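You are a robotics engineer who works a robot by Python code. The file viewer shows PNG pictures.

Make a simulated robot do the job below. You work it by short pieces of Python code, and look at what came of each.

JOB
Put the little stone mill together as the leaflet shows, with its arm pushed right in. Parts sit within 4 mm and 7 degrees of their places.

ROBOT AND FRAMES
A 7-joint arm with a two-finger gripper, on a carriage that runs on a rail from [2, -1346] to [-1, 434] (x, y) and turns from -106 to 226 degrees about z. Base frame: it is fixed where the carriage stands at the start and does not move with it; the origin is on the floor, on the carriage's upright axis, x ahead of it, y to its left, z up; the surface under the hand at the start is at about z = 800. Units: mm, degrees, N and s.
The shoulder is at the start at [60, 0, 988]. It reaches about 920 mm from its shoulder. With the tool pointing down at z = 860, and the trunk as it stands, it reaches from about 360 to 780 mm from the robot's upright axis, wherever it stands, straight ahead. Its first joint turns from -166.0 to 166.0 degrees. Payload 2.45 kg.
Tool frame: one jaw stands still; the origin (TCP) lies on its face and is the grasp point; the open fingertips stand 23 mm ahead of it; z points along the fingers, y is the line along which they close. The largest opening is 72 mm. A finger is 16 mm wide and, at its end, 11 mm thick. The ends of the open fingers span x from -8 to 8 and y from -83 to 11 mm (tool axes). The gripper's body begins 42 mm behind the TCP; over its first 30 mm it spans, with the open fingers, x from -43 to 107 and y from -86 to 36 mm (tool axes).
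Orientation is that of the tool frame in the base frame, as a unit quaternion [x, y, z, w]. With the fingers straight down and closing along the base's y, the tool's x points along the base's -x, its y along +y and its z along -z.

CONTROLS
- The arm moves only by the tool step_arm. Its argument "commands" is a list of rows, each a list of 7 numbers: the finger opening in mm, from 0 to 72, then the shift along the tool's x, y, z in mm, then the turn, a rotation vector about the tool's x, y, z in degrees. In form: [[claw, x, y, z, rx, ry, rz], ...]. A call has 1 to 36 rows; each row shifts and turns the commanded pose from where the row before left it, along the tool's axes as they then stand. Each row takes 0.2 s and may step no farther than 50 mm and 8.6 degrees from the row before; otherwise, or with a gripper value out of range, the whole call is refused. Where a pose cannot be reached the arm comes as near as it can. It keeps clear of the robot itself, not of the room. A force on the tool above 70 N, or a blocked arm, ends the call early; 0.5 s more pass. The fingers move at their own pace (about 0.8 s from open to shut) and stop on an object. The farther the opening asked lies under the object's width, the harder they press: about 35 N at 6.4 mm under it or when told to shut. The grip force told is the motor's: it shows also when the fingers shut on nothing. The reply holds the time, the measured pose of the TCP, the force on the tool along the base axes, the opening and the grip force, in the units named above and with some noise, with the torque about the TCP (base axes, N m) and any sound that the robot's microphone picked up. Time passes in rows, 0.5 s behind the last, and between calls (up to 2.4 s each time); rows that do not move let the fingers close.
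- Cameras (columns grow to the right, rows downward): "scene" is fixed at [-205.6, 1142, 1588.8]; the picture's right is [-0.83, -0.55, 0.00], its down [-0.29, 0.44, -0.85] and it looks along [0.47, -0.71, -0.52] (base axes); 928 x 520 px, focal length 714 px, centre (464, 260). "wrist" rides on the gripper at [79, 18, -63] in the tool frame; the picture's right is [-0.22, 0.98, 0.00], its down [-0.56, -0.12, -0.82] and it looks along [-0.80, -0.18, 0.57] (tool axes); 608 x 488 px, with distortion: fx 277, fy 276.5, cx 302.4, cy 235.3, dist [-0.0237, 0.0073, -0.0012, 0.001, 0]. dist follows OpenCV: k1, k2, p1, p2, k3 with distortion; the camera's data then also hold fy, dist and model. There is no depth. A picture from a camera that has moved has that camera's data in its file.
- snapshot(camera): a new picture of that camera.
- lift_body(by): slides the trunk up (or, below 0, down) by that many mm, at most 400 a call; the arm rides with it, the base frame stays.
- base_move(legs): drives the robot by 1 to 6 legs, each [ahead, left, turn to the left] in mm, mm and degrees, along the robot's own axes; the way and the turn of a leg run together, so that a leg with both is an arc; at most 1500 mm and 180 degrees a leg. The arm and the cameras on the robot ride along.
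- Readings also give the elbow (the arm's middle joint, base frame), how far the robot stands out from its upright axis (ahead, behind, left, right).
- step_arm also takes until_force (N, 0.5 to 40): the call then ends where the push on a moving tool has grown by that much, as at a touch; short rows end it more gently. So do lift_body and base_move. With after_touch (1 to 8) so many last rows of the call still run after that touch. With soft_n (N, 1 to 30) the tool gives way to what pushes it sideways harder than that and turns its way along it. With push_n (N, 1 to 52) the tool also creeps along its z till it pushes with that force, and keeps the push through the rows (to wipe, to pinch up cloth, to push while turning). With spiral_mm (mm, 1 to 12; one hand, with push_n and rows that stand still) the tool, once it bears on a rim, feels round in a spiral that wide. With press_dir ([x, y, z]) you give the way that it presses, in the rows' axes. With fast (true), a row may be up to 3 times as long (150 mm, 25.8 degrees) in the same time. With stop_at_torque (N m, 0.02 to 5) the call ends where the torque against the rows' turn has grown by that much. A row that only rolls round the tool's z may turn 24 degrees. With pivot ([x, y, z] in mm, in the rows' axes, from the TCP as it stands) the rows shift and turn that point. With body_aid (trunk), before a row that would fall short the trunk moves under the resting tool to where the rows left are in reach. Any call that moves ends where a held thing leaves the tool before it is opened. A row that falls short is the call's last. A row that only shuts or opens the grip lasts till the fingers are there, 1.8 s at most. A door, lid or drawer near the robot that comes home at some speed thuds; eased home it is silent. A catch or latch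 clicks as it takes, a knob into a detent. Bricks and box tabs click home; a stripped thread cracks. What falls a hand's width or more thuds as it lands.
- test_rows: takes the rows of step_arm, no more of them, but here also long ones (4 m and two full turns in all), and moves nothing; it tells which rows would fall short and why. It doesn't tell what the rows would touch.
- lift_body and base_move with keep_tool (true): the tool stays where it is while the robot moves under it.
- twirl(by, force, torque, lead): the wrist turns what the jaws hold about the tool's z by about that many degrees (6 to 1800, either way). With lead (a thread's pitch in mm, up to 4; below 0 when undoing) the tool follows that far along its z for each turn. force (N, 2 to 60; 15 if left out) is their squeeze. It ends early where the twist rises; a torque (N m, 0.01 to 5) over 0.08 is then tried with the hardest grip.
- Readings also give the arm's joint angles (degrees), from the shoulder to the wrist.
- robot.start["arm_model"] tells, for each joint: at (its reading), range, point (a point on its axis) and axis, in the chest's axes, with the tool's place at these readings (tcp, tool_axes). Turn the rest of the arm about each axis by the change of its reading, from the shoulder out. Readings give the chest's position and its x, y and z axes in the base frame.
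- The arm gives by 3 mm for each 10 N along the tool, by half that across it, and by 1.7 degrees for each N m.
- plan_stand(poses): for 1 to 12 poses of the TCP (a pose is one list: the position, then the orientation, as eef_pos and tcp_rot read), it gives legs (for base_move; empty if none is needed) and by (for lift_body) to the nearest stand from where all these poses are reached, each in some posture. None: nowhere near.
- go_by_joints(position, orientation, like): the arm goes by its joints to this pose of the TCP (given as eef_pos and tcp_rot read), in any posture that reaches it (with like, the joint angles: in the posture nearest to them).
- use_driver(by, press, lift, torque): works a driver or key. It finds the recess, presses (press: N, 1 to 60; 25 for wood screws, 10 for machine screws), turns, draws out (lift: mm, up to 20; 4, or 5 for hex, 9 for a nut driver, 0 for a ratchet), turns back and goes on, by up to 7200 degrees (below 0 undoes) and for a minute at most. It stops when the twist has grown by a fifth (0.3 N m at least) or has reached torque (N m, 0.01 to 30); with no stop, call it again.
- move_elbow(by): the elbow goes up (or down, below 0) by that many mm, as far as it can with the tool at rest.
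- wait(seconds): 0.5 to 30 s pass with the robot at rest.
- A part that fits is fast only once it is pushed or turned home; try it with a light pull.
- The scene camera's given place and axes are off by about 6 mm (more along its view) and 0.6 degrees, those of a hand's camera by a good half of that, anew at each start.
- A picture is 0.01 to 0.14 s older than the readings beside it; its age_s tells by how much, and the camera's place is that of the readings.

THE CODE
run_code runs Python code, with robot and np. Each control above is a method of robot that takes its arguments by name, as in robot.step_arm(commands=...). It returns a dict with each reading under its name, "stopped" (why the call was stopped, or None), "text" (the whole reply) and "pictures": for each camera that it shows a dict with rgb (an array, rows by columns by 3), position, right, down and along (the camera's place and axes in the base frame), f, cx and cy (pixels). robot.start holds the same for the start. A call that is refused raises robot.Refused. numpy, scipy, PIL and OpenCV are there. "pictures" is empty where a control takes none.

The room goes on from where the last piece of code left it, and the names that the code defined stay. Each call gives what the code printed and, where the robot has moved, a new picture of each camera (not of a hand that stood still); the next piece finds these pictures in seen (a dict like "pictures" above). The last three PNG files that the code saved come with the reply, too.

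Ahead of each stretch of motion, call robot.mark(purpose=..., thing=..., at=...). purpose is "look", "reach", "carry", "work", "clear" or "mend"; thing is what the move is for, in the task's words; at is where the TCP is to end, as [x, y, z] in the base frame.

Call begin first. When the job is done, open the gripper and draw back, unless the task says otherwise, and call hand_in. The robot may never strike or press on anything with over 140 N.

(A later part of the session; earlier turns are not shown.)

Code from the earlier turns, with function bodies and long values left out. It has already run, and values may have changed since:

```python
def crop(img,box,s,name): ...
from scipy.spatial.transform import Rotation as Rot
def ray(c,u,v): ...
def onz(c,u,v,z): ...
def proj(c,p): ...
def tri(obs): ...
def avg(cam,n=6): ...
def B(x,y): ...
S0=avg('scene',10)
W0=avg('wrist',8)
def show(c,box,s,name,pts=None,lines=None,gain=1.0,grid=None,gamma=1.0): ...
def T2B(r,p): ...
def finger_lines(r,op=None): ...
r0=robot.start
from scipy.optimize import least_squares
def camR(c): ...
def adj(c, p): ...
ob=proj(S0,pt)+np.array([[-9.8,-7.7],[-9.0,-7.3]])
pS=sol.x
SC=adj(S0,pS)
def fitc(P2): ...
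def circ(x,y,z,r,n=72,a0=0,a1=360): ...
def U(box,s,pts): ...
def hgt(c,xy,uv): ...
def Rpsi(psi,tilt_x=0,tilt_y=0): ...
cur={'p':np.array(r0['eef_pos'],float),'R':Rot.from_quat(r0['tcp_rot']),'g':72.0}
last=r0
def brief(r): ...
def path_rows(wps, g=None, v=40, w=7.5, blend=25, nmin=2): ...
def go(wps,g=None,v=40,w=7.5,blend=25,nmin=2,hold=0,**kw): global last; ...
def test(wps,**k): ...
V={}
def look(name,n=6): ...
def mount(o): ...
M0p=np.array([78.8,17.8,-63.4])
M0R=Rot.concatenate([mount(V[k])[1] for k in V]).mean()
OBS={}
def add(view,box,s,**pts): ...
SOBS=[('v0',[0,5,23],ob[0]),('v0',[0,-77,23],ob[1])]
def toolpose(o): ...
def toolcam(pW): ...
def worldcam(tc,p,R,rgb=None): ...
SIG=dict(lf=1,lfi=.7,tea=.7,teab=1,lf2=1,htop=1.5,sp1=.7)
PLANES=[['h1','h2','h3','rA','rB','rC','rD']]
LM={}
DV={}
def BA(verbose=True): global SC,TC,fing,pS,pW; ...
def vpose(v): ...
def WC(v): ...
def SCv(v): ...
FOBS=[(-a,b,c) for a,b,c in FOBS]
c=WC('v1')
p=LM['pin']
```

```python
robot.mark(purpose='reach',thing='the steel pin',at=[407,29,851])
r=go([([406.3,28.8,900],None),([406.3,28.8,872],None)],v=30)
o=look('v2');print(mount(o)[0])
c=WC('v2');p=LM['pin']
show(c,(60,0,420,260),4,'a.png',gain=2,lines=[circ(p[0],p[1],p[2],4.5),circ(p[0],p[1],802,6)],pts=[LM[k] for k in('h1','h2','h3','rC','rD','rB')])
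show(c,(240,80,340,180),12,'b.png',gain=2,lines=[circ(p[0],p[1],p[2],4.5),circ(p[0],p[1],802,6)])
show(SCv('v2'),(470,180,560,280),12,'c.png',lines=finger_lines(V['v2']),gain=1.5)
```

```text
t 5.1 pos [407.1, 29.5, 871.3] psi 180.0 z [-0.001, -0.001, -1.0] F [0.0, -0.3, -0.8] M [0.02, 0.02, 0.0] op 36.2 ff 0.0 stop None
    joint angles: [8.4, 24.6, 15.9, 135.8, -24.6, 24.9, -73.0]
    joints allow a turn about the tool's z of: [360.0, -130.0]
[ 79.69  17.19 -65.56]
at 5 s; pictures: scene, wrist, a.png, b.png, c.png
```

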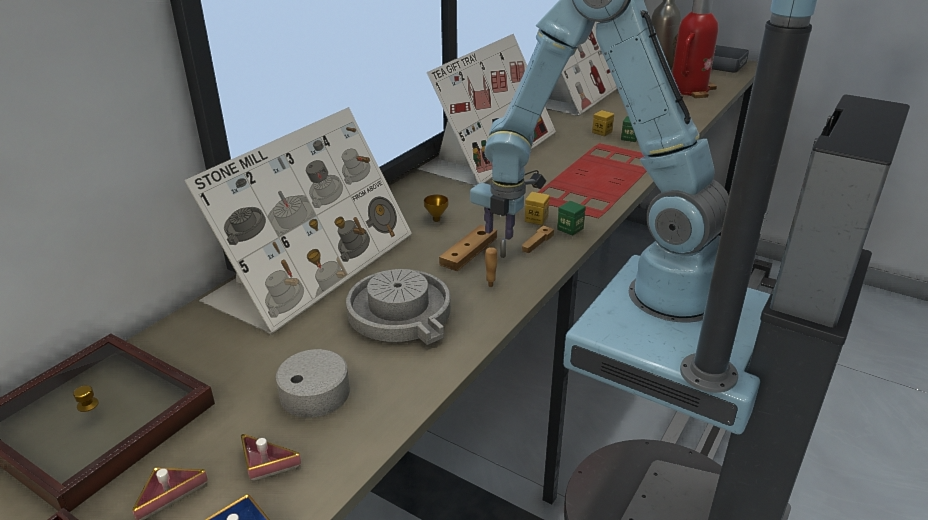

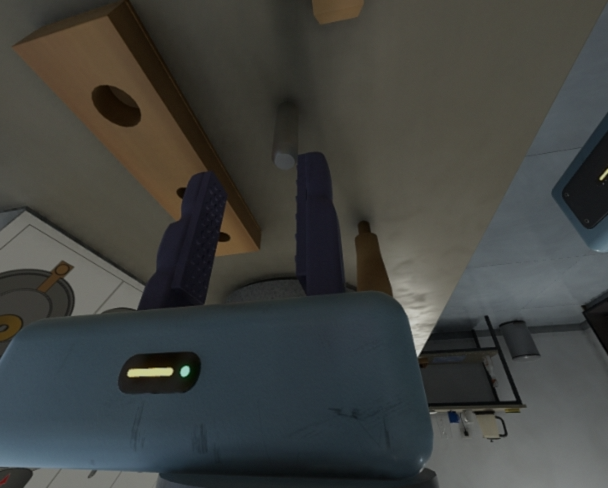

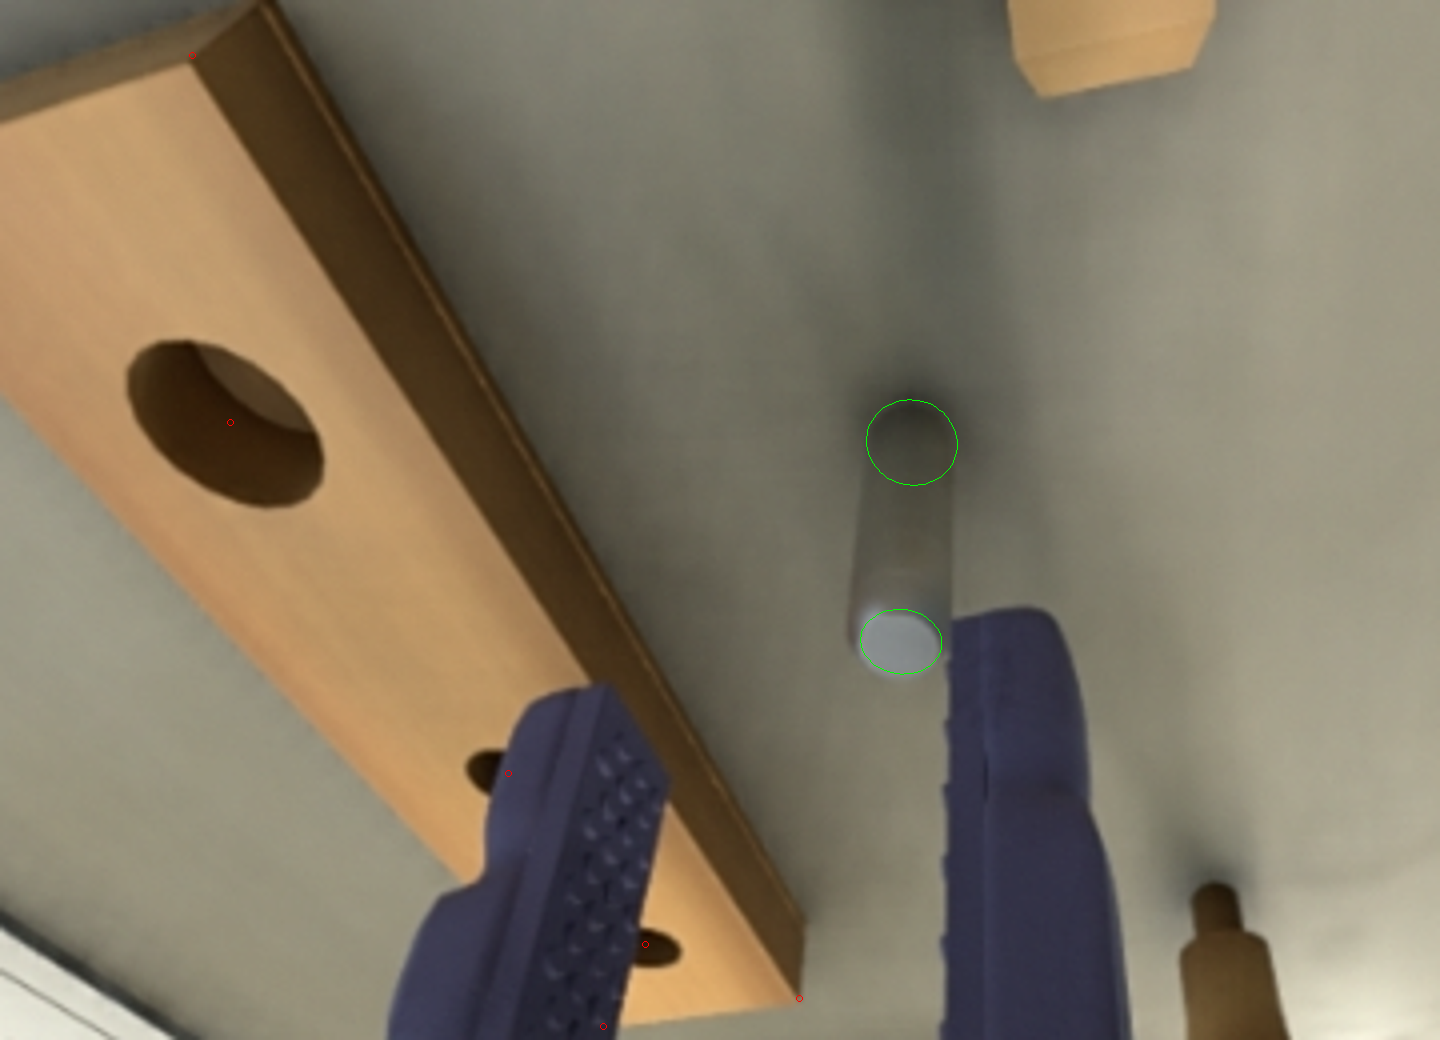

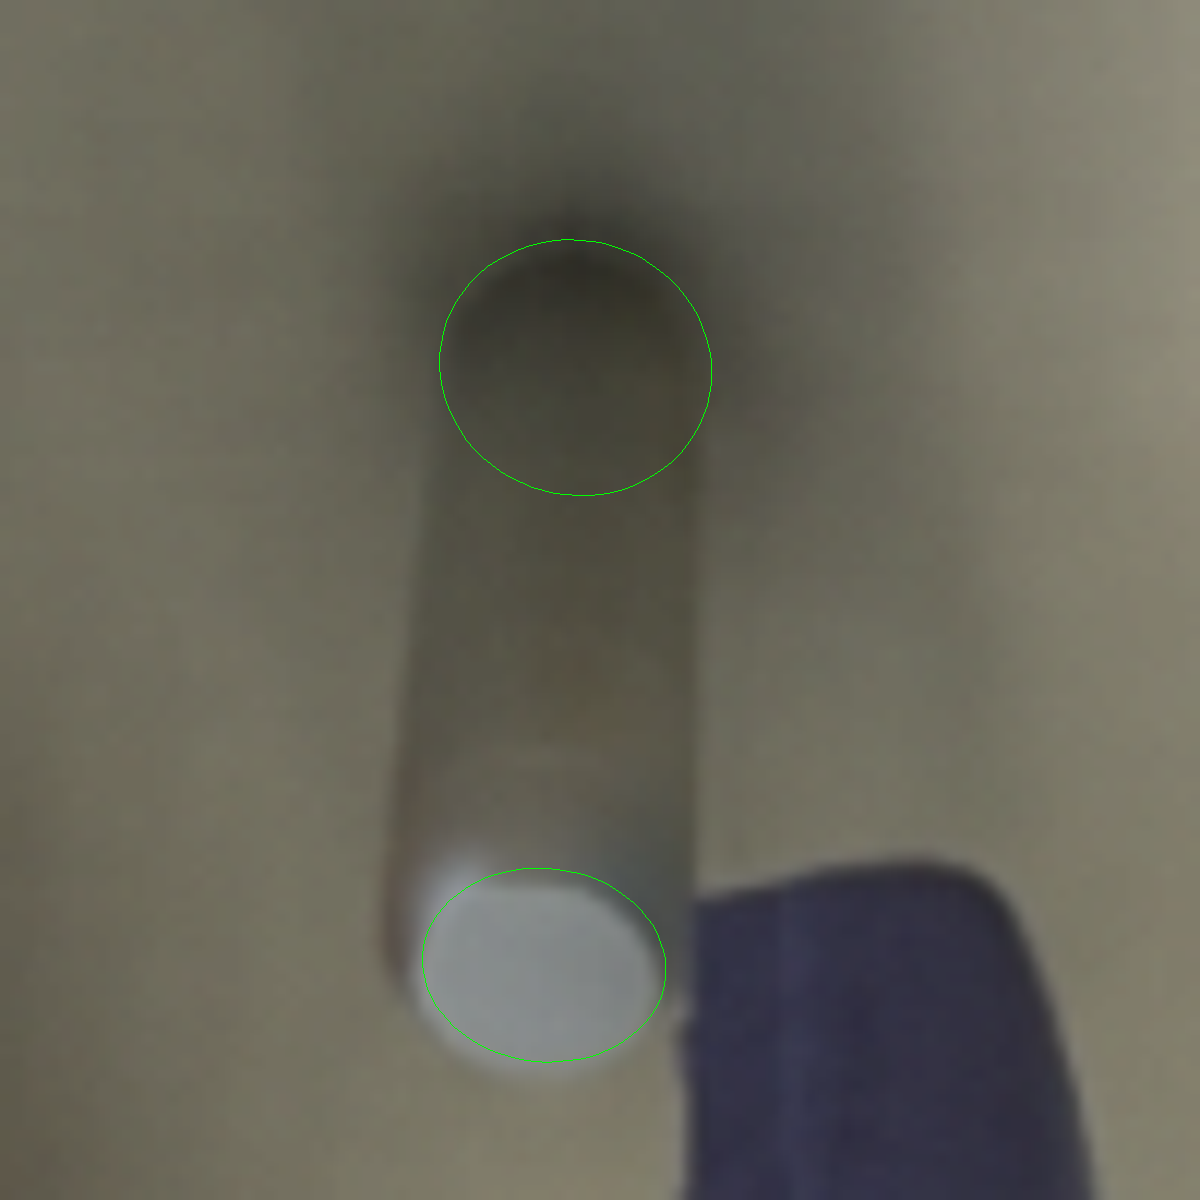

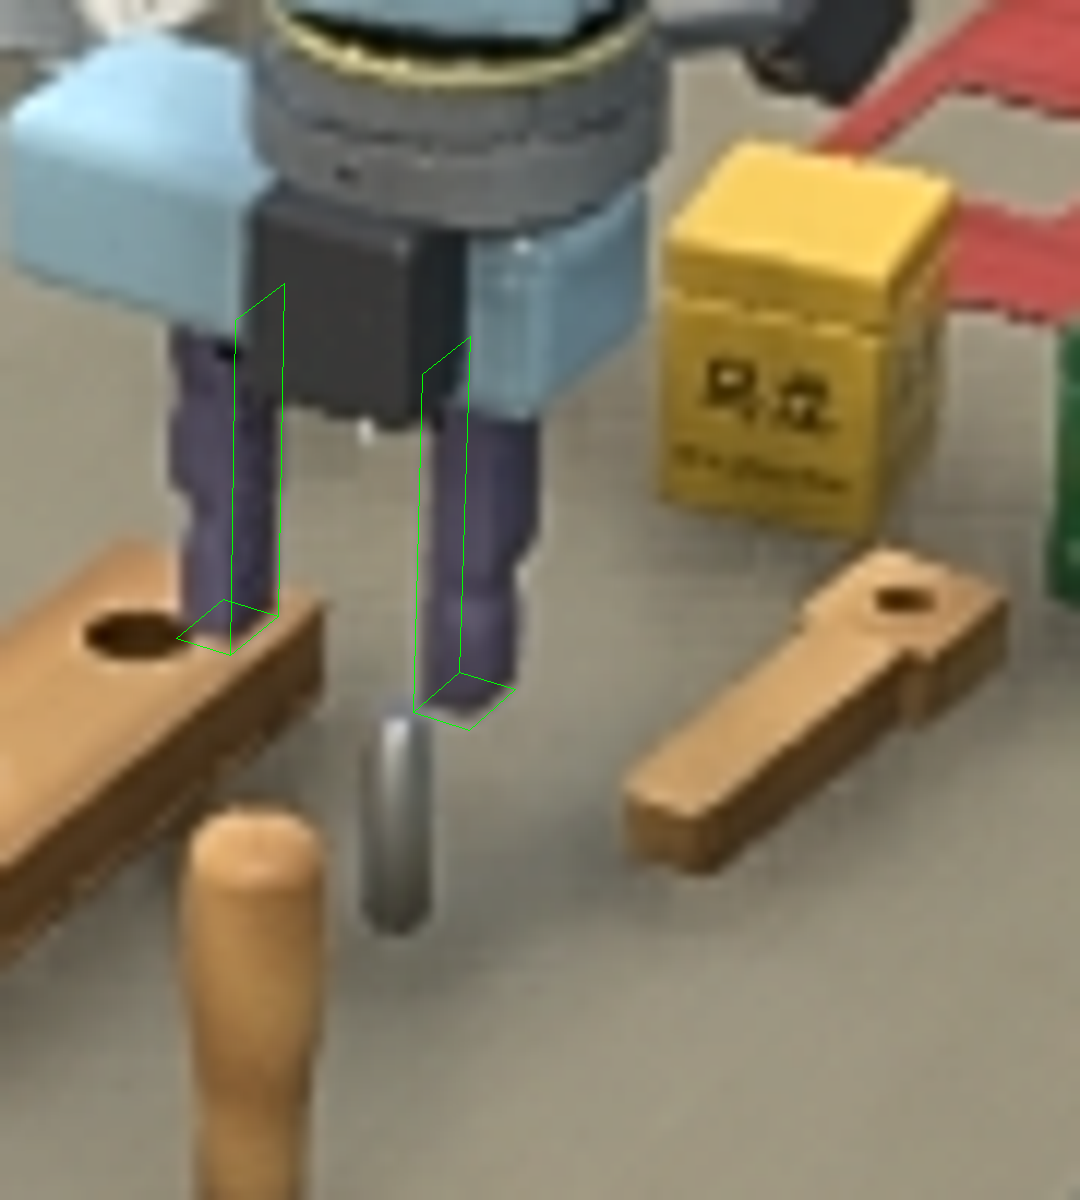

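```python
print(r['pictures'].keys())
for c in (r['pictures'].get('wrist'),V['v2']['wrist'],seen['wrist'],robot.snapshot(camera='wrist')['pictures']['wrist']):
    if c: print(c['position'],np.round(c['along'],4).tolist())
AM=r0['arm_model']
def fk(q,chest):
    Rr=Rot.identity();t=np.zeros(3)
    for i in range(7):
        Ri=Rot.from_rotvec(np.array(AM['axis'][i])/np.linalg.norm(AM['axis'][i])*np.radians(q[i]-AM['at'][i]));pt=np.array(AM['point'][i])
        t=t+Rr.apply(pt-Ri.apply(pt));Rr=Rr*Ri
    return Rr.apply(AM['tcp'])+t+np.array(chest)
print(fk(r['joint angles'],r['chest position']),r['chest position'])
add('v2',(60,0),4,h1=(226,423),rB=(191,62),rC=(799,1001))
add('v2',(240,80),12,pin=(538,974))
show(V['v2']['wrist'],(0,20,130,240),6,'a.png',gain=2.5)
```

```text
dict_keys([])
[390.  -50.1 937. ] [0.1787, 0.7986, -0.5747]
[390.  -50.1 937. ] [0.1787, 0.7986, -0.5747]
[390.  -50.1 937. ] [0.1787, 0.7986, -0.5747]
[406.18  29.55 872.43] [0.0, 0.2, 988.8]
at 5 s; pictures: a.png
```

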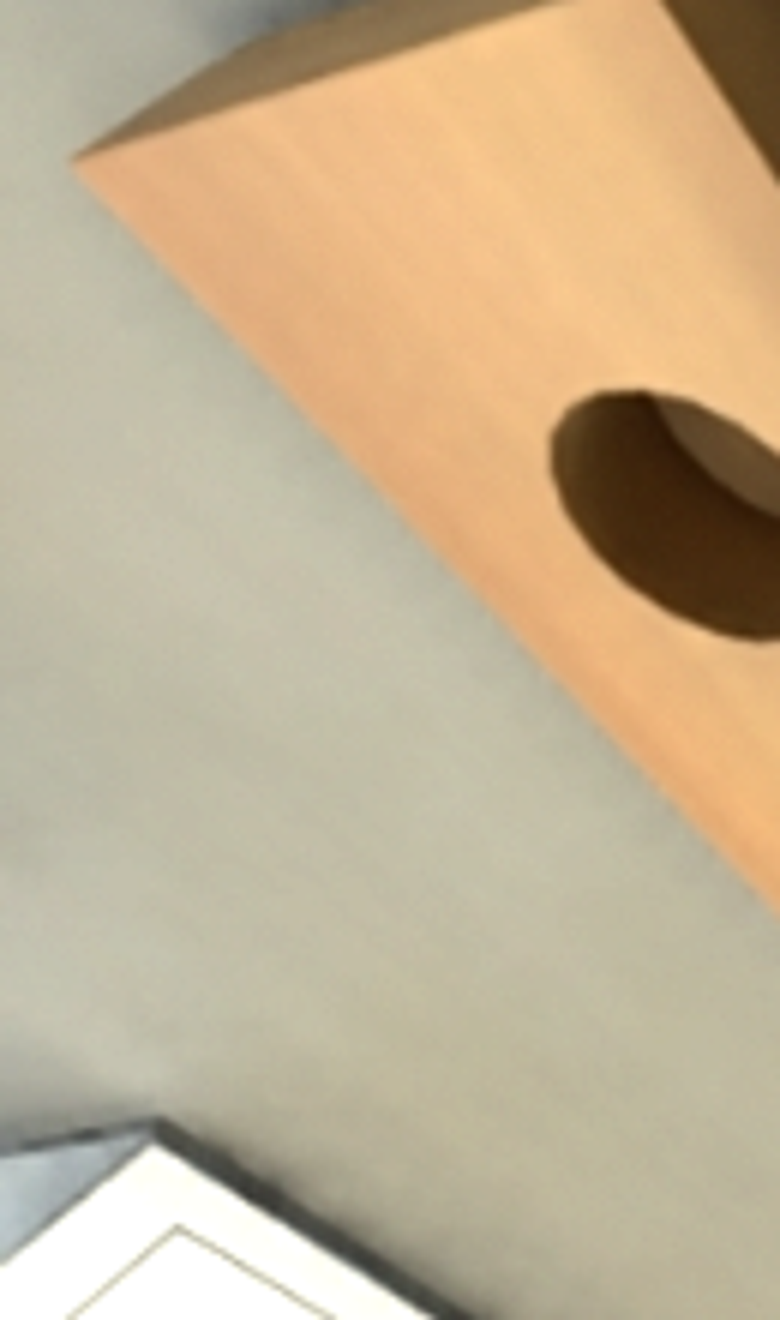

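```python
add('v2',(0,20),6,rA=(68,160),lf=(154,1136),lfi=(178,1225))
V['v0'].update(fk=fk(r0['joint angles'],[0,0.1,988.8]),cmd=np.array(r0['eef_pos']))
V['v1'].update(fk=fk([19.5, 11.7, 22.1, 131.3, -18.7, 44.3, -93.6],[0,0.1,988.8]),cmd=np.array([403,0,965.]))
V['v2'].update(fk=fk(r['joint angles'],[0,0.1,988.8]),cmd=cur['p'].copy())
_look=look
def look(name,n=6):
    o=_look(name,n);o.update(fk=fk(last['joint angles'],last['chest position']),cmd=cur['p'].copy());return o
M0p=np.array([79,17.6,-63.4])
def toolpose(o):
    c=o['wrist'];Rc=Rot.from_matrix(camR(c))*M0R.inv();R=Rot.concatenate([Rc,Rot.from_quat(o['tcp_rot'])]).mean()
    return 0.45*np.array(o['eef_pos'])+0.45*o['fk']+0.1*(c['position']-R.apply(M0p)),R
for k,o in V.items(): print(k,o['eef_pos']-o['cmd'],o['fk']-o['cmd'],o['wrist']['position']-toolpose(o)[1].apply(M0p)-o['cmd'])
BA()
p,R=vpose('v2');print(R.inv().apply(LM['pin']-p))
```

```text
v0 [0. 0. 0.] [0.73 1.15 0.51] [ 0.54 -0.44  0.66]
v1 [ 0.7  0.4 -0.5] [0.18 0.86 0.63] [-0.05  0.47  0.86]
v2 [ 0.8  0.7 -0.7] [-0.12  0.65  0.43] [1.35 0.02 1.51]
  sfing v0 [0.6  0.36]
cost 11.886691659474206 pS [ 3.88  1.03  1.78 -0.48  0.47  0.48] pW [ 0.67  4.55 -1.7   0.28  0.14 -0.03] sd [0.39 0.4  0.59 0.13 0.16 0.11] fing [ 7.6  23.02  0.62]
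v0 [ 0.01  0.08 -0.    0.01  0.02 -0.01]
v1 [-0.14  0.02 -0.03  0.01  0.01  0.  ]
v2 [ 0.15 -0.09  0.04 -0.01 -0.01 -0.  ]
bed [476.11 304.2  861.58] [1.05 1.54 0.97]
fun [620.9  -26.08 850.53] [1.12 0.78 1.3 ]
h1 [485.53  -1.12 820.29] [0.48 0.43 0.76]
h2 [485.39  57.13 820.3 ] [0.58 0.64 0.76]
h3 [485.27 104.02 820.3 ] [0.65 0.8  0.76]
htop [379.53 137.64 882.72] [1.38 2.84 2.03]
lf [627.66  59.26 804.36] [1.7  1.09 1.53]
lf2 [ 630.71 -226.89  801.01] [3.38 3.27 4.41]
lfi [630.44  68.32 811.25] [1.36 0.98 1.25]
pin [414.05  29.35 841.72] [0.38 0.63 0.84]
rA [507.43 -30.43 820.31] [0.52 0.41 0.76]
rB [463.57 -30.51 820.3 ] [0.41 0.37 0.76]
rC [463.39 128.59 820.29] [0.6  0.92 0.76]
rD [507.37 129.61 820.3 ] [0.74 0.91 0.76]
sp1 [357.03 332.37 834.88] [1.36 2.11 1.3 ]
tea [ 516.35 -151.43  854.78] [1.35 1.35 2.51]
teab [ 502.29 -124.1   800.44] [1.53 1.55 3.35]
[-0.08 -7.17 30.35]
at 5 s; pictures: none, as the robot has not moved
```

```python
def grip(seq):
    global last
    r=robot.step_arm(commands=[[g,0,0,0,0,0,0] for g in seq]);last=r;cur['g']=seq[-1];brief(r);return r
def go_grip(wps,g,seq,**k):
    global last
    rows,p,R,g=path_rows(wps,g,**k);rows+=[[a,0,0,0,0,0,0] for a in seq]
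    r=robot.step_arm(commands=rows);last=r
    if r['stopped']: cur.update(p=np.array(r['eef_pos'],float),R=Rot.from_quat(r['tcp_rot']),g=r['opening'])
    else: cur.update(p=p,R=R,g=seq[-1])
    brief(r);return r
robot.mark(purpose='reach',thing='the steel pin',at=[407,29,850])
r=go_grip([([406.6,28.8,850],None)],21,[17,13.5,4,4],v=12)
o=look('v3');c=WC('v3');p=LM['pin']
show(c,(220,90,360,260),7,'a.png',gain=2.5,lines=[circ(p[0],p[1],p[2],4.5),circ(p[0],p[1],802,6)])
```

```text
t 7.5 pos [408.5, 29.6, 849.0] psi 179.8 z [-0.001, -0.001, -1.0] F [0.5, -0.7, -0.2] M [0.01, 0.0, -0.01] op 10.6 ff 23.7 stop None
    mean force: [-0.02, -0.08, 0.11]
    joint angles: [6.0, 27.9, 13.1, 136.2, -25.8, 20.5, -69.7]
    joints allow a turn about the tool's z of: [360.0, -140.0]
at 8 s; pictures: scene, wrist, a.png
```

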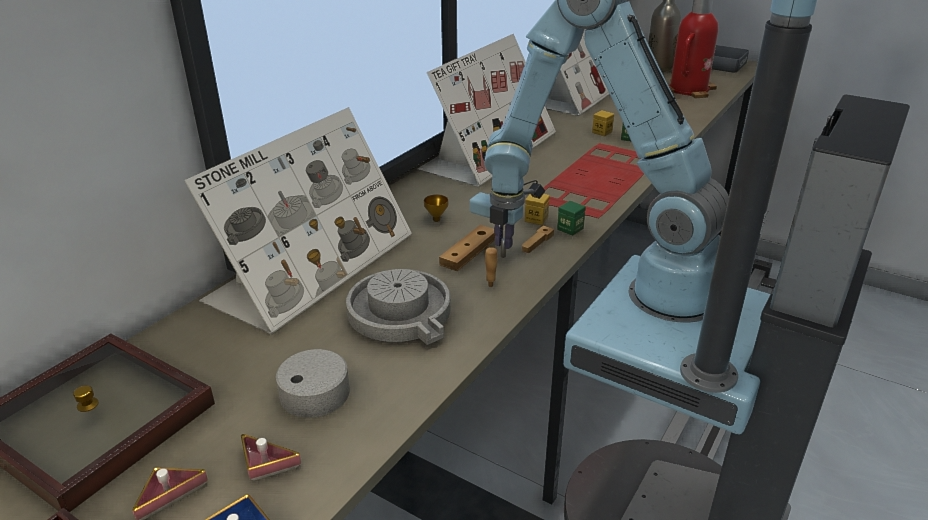

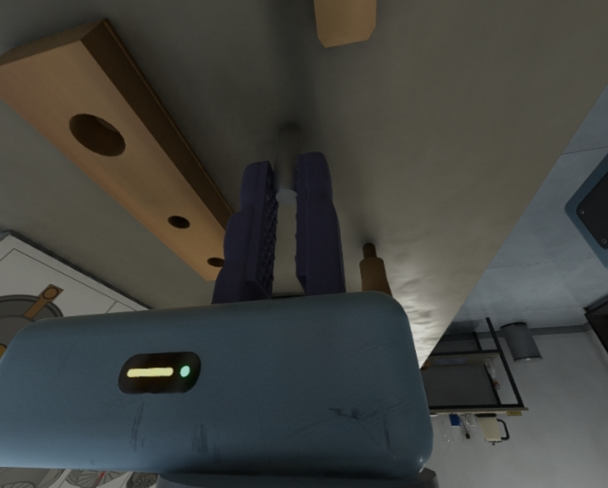

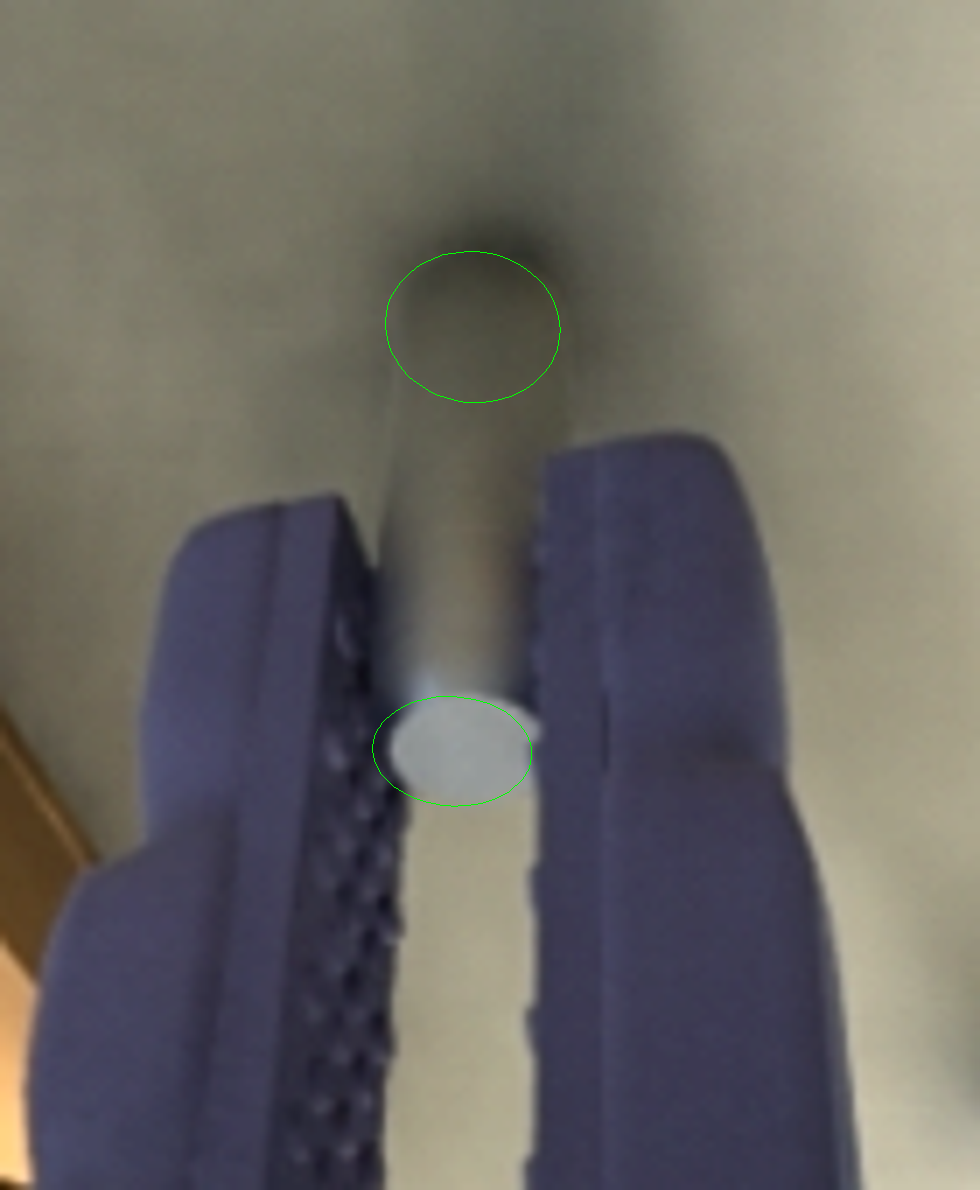

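```python
pin_t=np.array([0,-5.3,49.5])
for psi in(165,200,215,225,235):
    R=Rpsi(psi);p=LM['bed']+[0,0,14]-R.apply(pin_t);c=worldcam(TC,p,R)
    print(psi,p,proj(c,[[396,555,846],[506,555,846],[435,502,828],[458,580,846]]).round().tolist())
show(V['v3']['wrist'],(0,0,400,290),3.5,'a.png',gain=2.5)
```

```text
165 [470.99 305.57 925.08] [[466.0, 266.0], [369.0, 286.0], [418.0, 237.0], [412.0, 286.0]]
200 [471.13 302.39 925.08] [[333.0, 293.0], [248.0, 289.0], [309.0, 259.0], [284.0, 299.0]]
215 [471.77 301.16 925.08] [[281.0, 295.0], [194.0, 280.0], [264.0, 258.0], [230.0, 294.0]]
225 [472.37 300.45 925.08] [[245.0, 292.0], [155.0, 271.0], [234.0, 254.0], [192.0, 288.0]]
235 [473.07 299.86 925.08] [[209.0, 287.0], [112.0, 256.0], [202.0, 247.0], [151.0, 279.0]]
at 8 s; pictures: a.png
```

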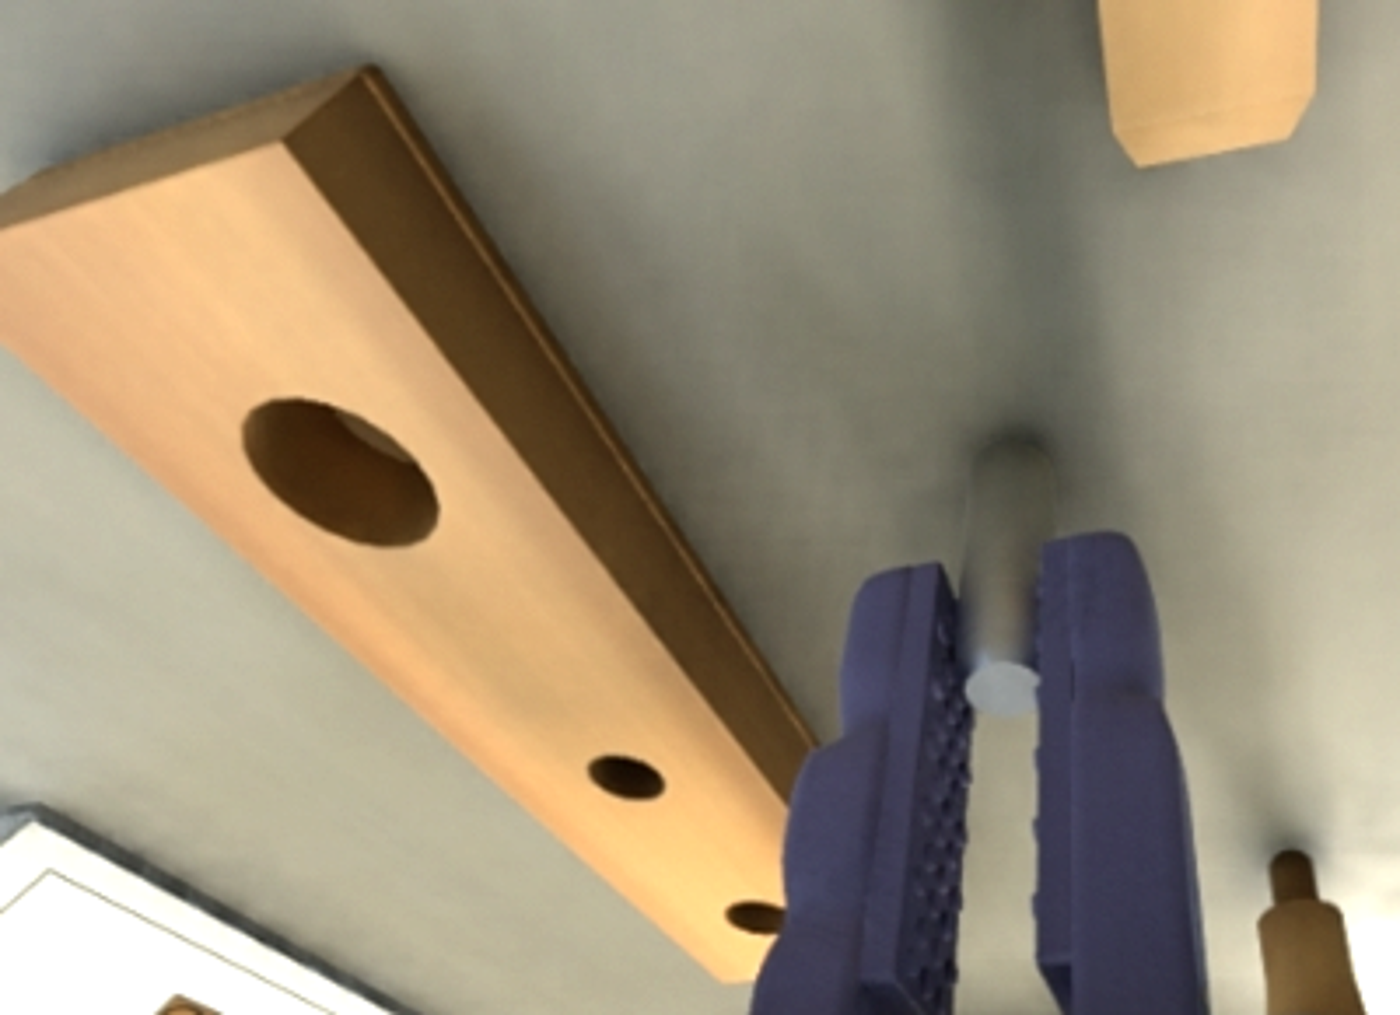

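```python
add('v3',(0,0),3.5,h1=(341,472),h2=(627,777),rB=(284,141),lf=(35,805),lfi=(50,870))
FOBS.append((1,10.6,U((220,90),7,[(339,491)])[0]))
R=Rpsi(238);p=LM['bed']+[0,0,27]-R.apply(pin_t)-[0.7,0.7,0]
wp=[([408,32,925],Rpsi(182)),([445,130,965],Rpsi(202)),([p[0]-3,p[1]-25,960],Rpsi(234)),(p,R)]
test(wp)
robot.mark(purpose='carry',thing='the steel pin',at=[473,300,890])
r=go(wp)
o=look('v4');c=WC('v4');b=LM['bed']
show(c,(60,0,520,310),3.2,'a.png',gain=2,lines=[circ(*b,7.5),circ(*b,55)])
show(c,(240,60,340,200),9,'b.png',gain=2,lines=[circ(*b,7.5)])
show(SCv('v4'),(350,200,450,310),10,'c.png',lines=finger_lines(V['v4']),gain=1.5)
```

```text
12 every row is in reach
t 10.4 pos [472.5, 297.7, 938.4] psi 238.0 z [-0.003, -0.003, -1.0] F [-0.3, -0.6, -0.1] M [-0.01, 0.02, 0.01] op 10.6 ff 23.6 stop None
    joint angles: [-12.1, 36.2, 34.6, 101.0, -41.7, 59.8, -106.0]
    joints allow a turn about the tool's z of: [360.0, -80.0]
at 10 s; pictures: scene, wrist, a.png, b.png, c.png
```

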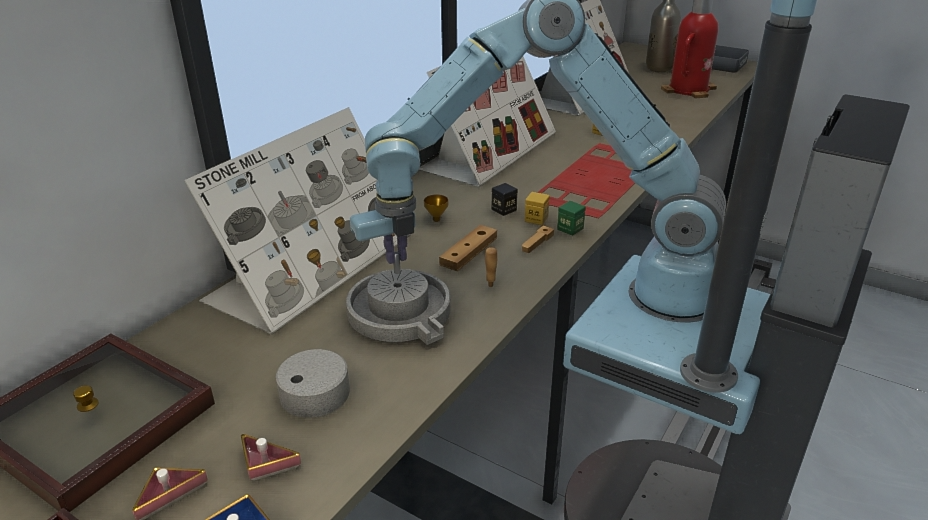

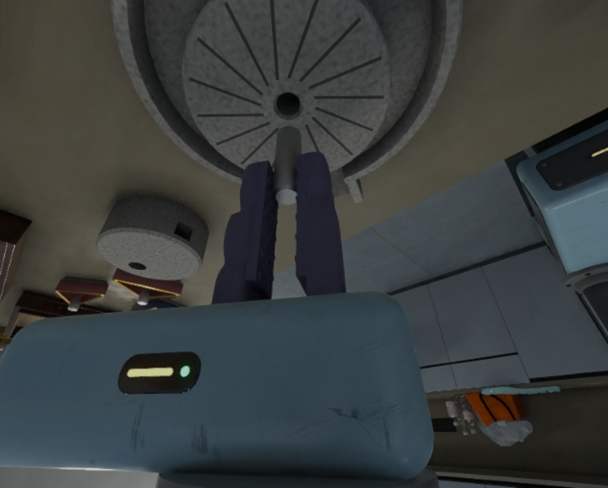

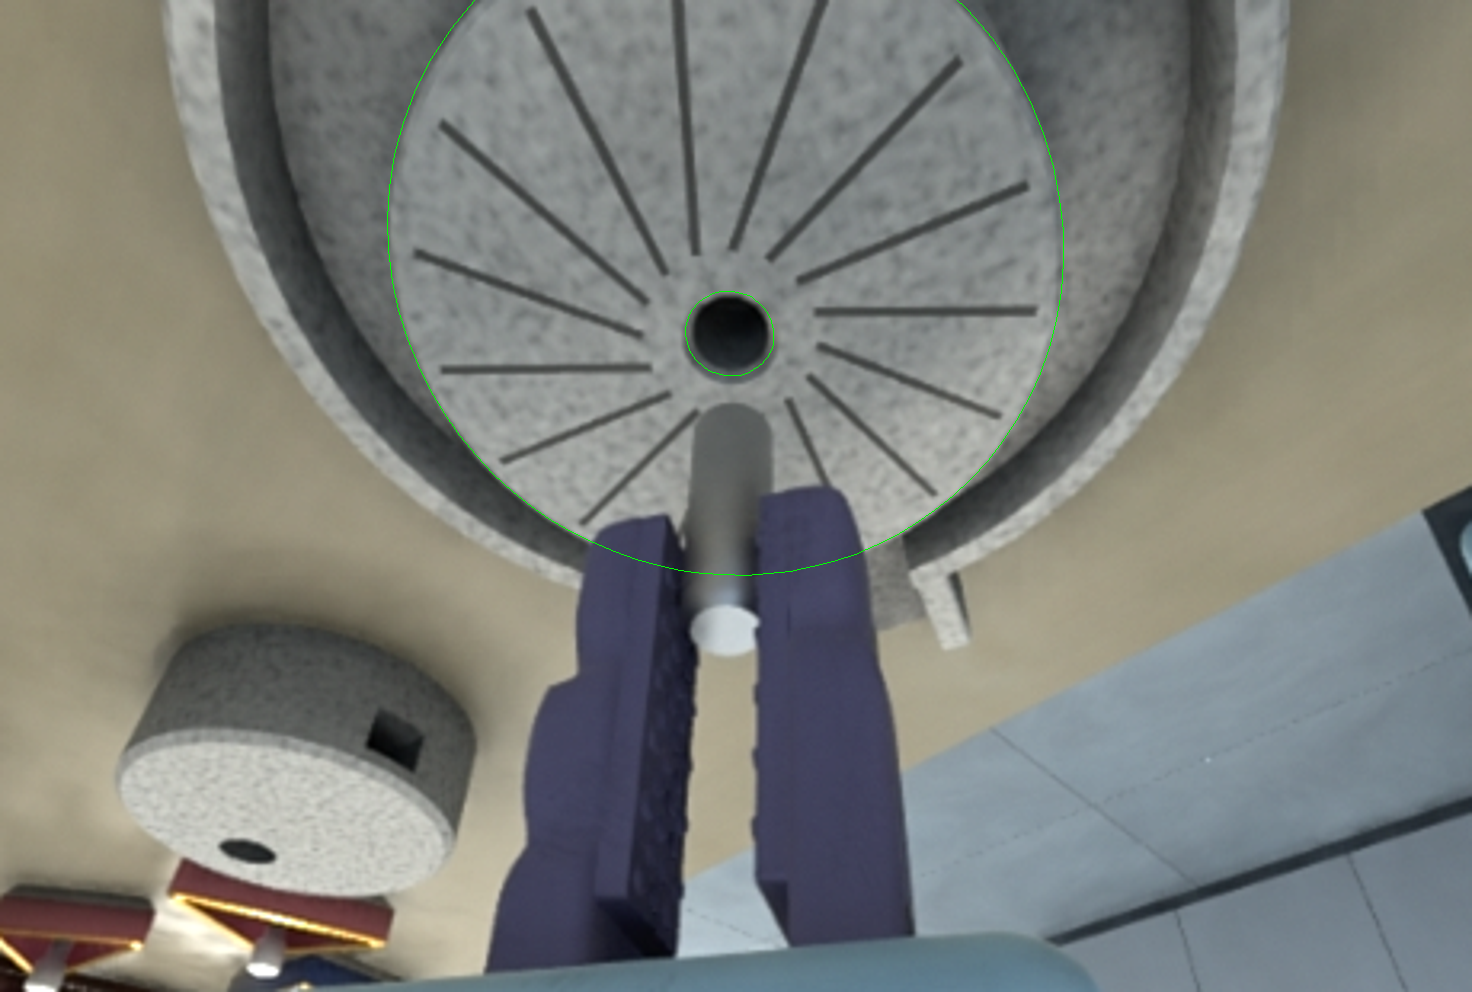

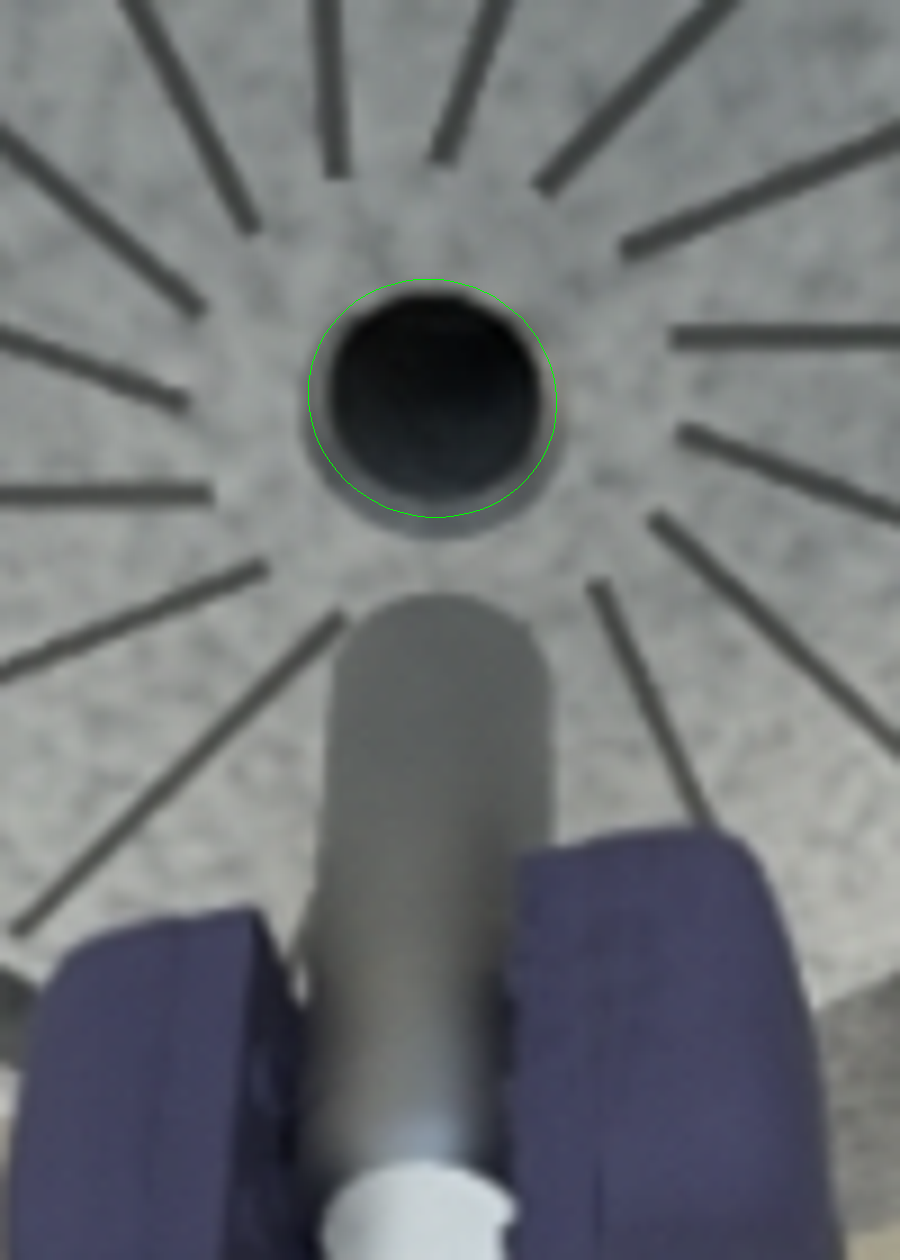

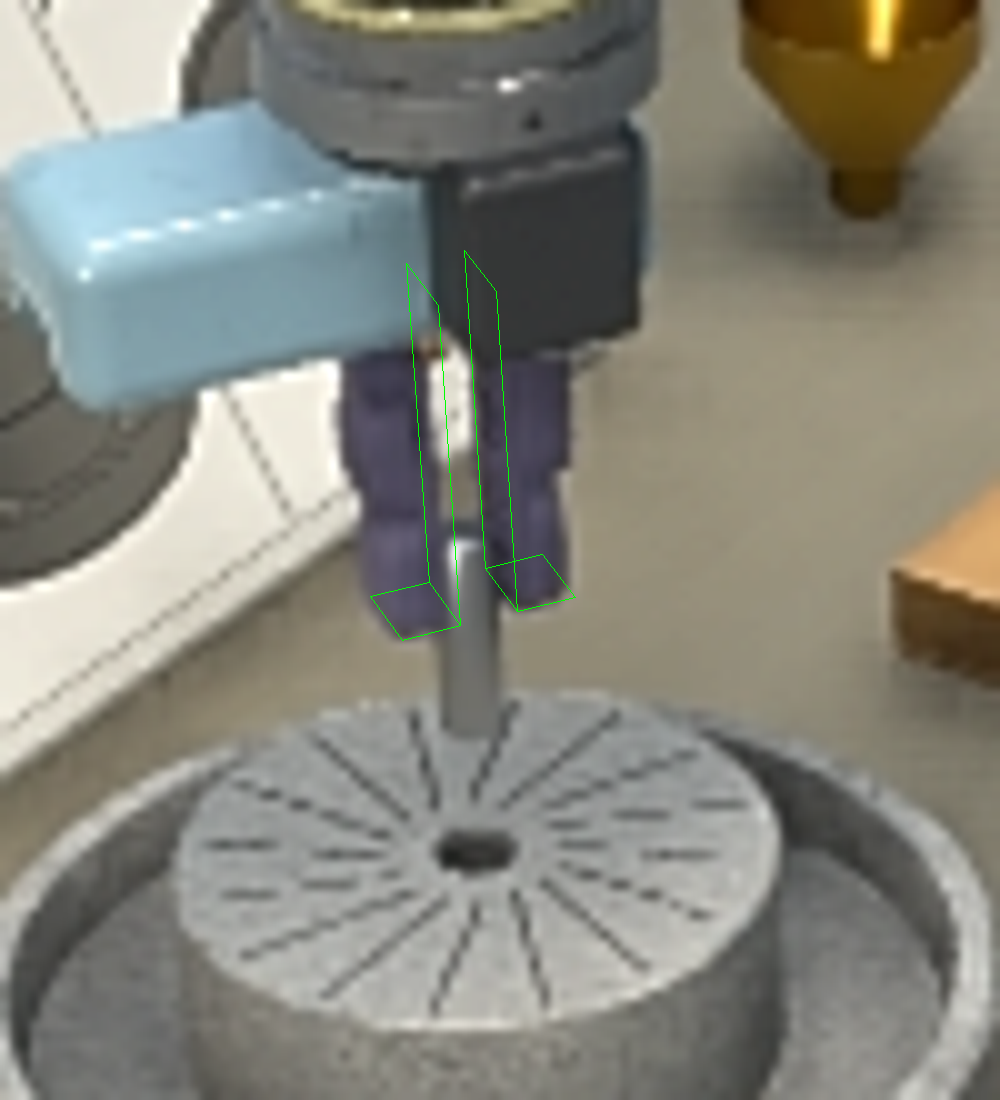

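```python
add('v4',(240,60),9,bed=(436,408))
add('v4',(60,0),3.2,feed=(248,851),sp1=(971,644))
add('S',(265,335),12,feed=(382,528.5))
SOBS.append(('v4',[0,-5.3,23],proj(SC,T2B(V['v4'],[0,-5.3,23]))[0]+[-0.3,0.1]))
BA()
c=WC('v4');b=LM['bed'];p,R=vpose('v4')
print('hole in tool',R.inv().apply(b-p),'pose',p,'cmd',cur['p'],R.as_matrix()[:,2])
tc=dict(TC);tc['rgb']=c['rgb']
L=[circ(0,-5.4,7.7,4.5),circ(0,-5.4,48,6),circ(0,-5.4,49.5,4.5)]+[R.inv().apply(x-p) for x in (circ(*b,8),circ(b[0],b[1],b[2]-1.5,6.5))]
show(tc,(250,75,330,215),9,'a.png',gain=2,lines=L)
show(c,(90,185,220,290),11,'b.png',gain=2)
```

```text
res v1 lf [-0.08 -0.71]
  res v2 lf [ 0.3  -0.82]
  res v3 lf [-0.07  1.89]
  fing 10.6 [0.63 0.08]
cost 17.212647484887313 pS [ 3.91  1.13  1.7  -0.48  0.47  0.46] pW [ 0.85  4.57 -2.13  0.26  0.12 -0.06] sd [0.3  0.36 0.41 0.1  0.11 0.09] fing [ 7.66 23.05  0.76]
v0 [ 0.03  0.01  0.   -0.01  0.01 -0.01]
v1 [-0.22  0.06 -0.04  0.02  0.03  0.01]
v2 [ 0.11  0.01 -0.1  -0.01  0.01 -0.  ]
v3 [ 0.05 -0.08  0.16 -0.   -0.03  0.01]
v4 [ 0.04  0.01 -0.02  0.   -0.01  0.  ]
bed [475.91 304.11 861.72] [0.42 0.5  0.7 ]
feed [462.47 578.51 848.58] [0.87 1.19 0.92]
fun [620.88 -26.16 850.54] [0.99 0.65 1.19]
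h1 [485.39  -1.31 820.34] [0.38 0.33 0.53]
h2 [485.32  57.2  820.37] [0.4  0.45 0.53]
h3 [485.13 104.03 820.35] [0.49 0.57 0.53]
htop [379.27 137.72 882.82] [1.3  2.75 1.98]
lf [628.46  59.26 803.18] [1.57 0.89 1.29]
lf2 [ 630.89 -227.33  800.85] [3.35 3.21 4.36]
lfi [630.36  68.28 811.39] [1.15 0.75 0.95]
pin [413.85  29.28 841.73] [0.31 0.51 0.7 ]
rA [507.31 -30.59 820.36] [0.41 0.33 0.53]
rB [463.39 -30.64 820.34] [0.34 0.3  0.53]
rC [463.24 128.61 820.35] [0.41 0.6  0.52]
rD [507.25 129.65 820.36] [0.54 0.63 0.53]
sp1 [356.3  333.14 835.57] [0.89 0.83 0.96]
tea [ 516.3  -151.63  854.75] [1.32 1.32 2.47]
teab [ 502.21 -124.3   800.42] [1.49 1.54 3.3 ]
hole in tool [-0.05 -6.76 76.63] pose [472.57 298.52 938.38] cmd [472.6  299.01 938.08] [-0. -0. -1.]
at 10 s; pictures: a.png, b.png
```

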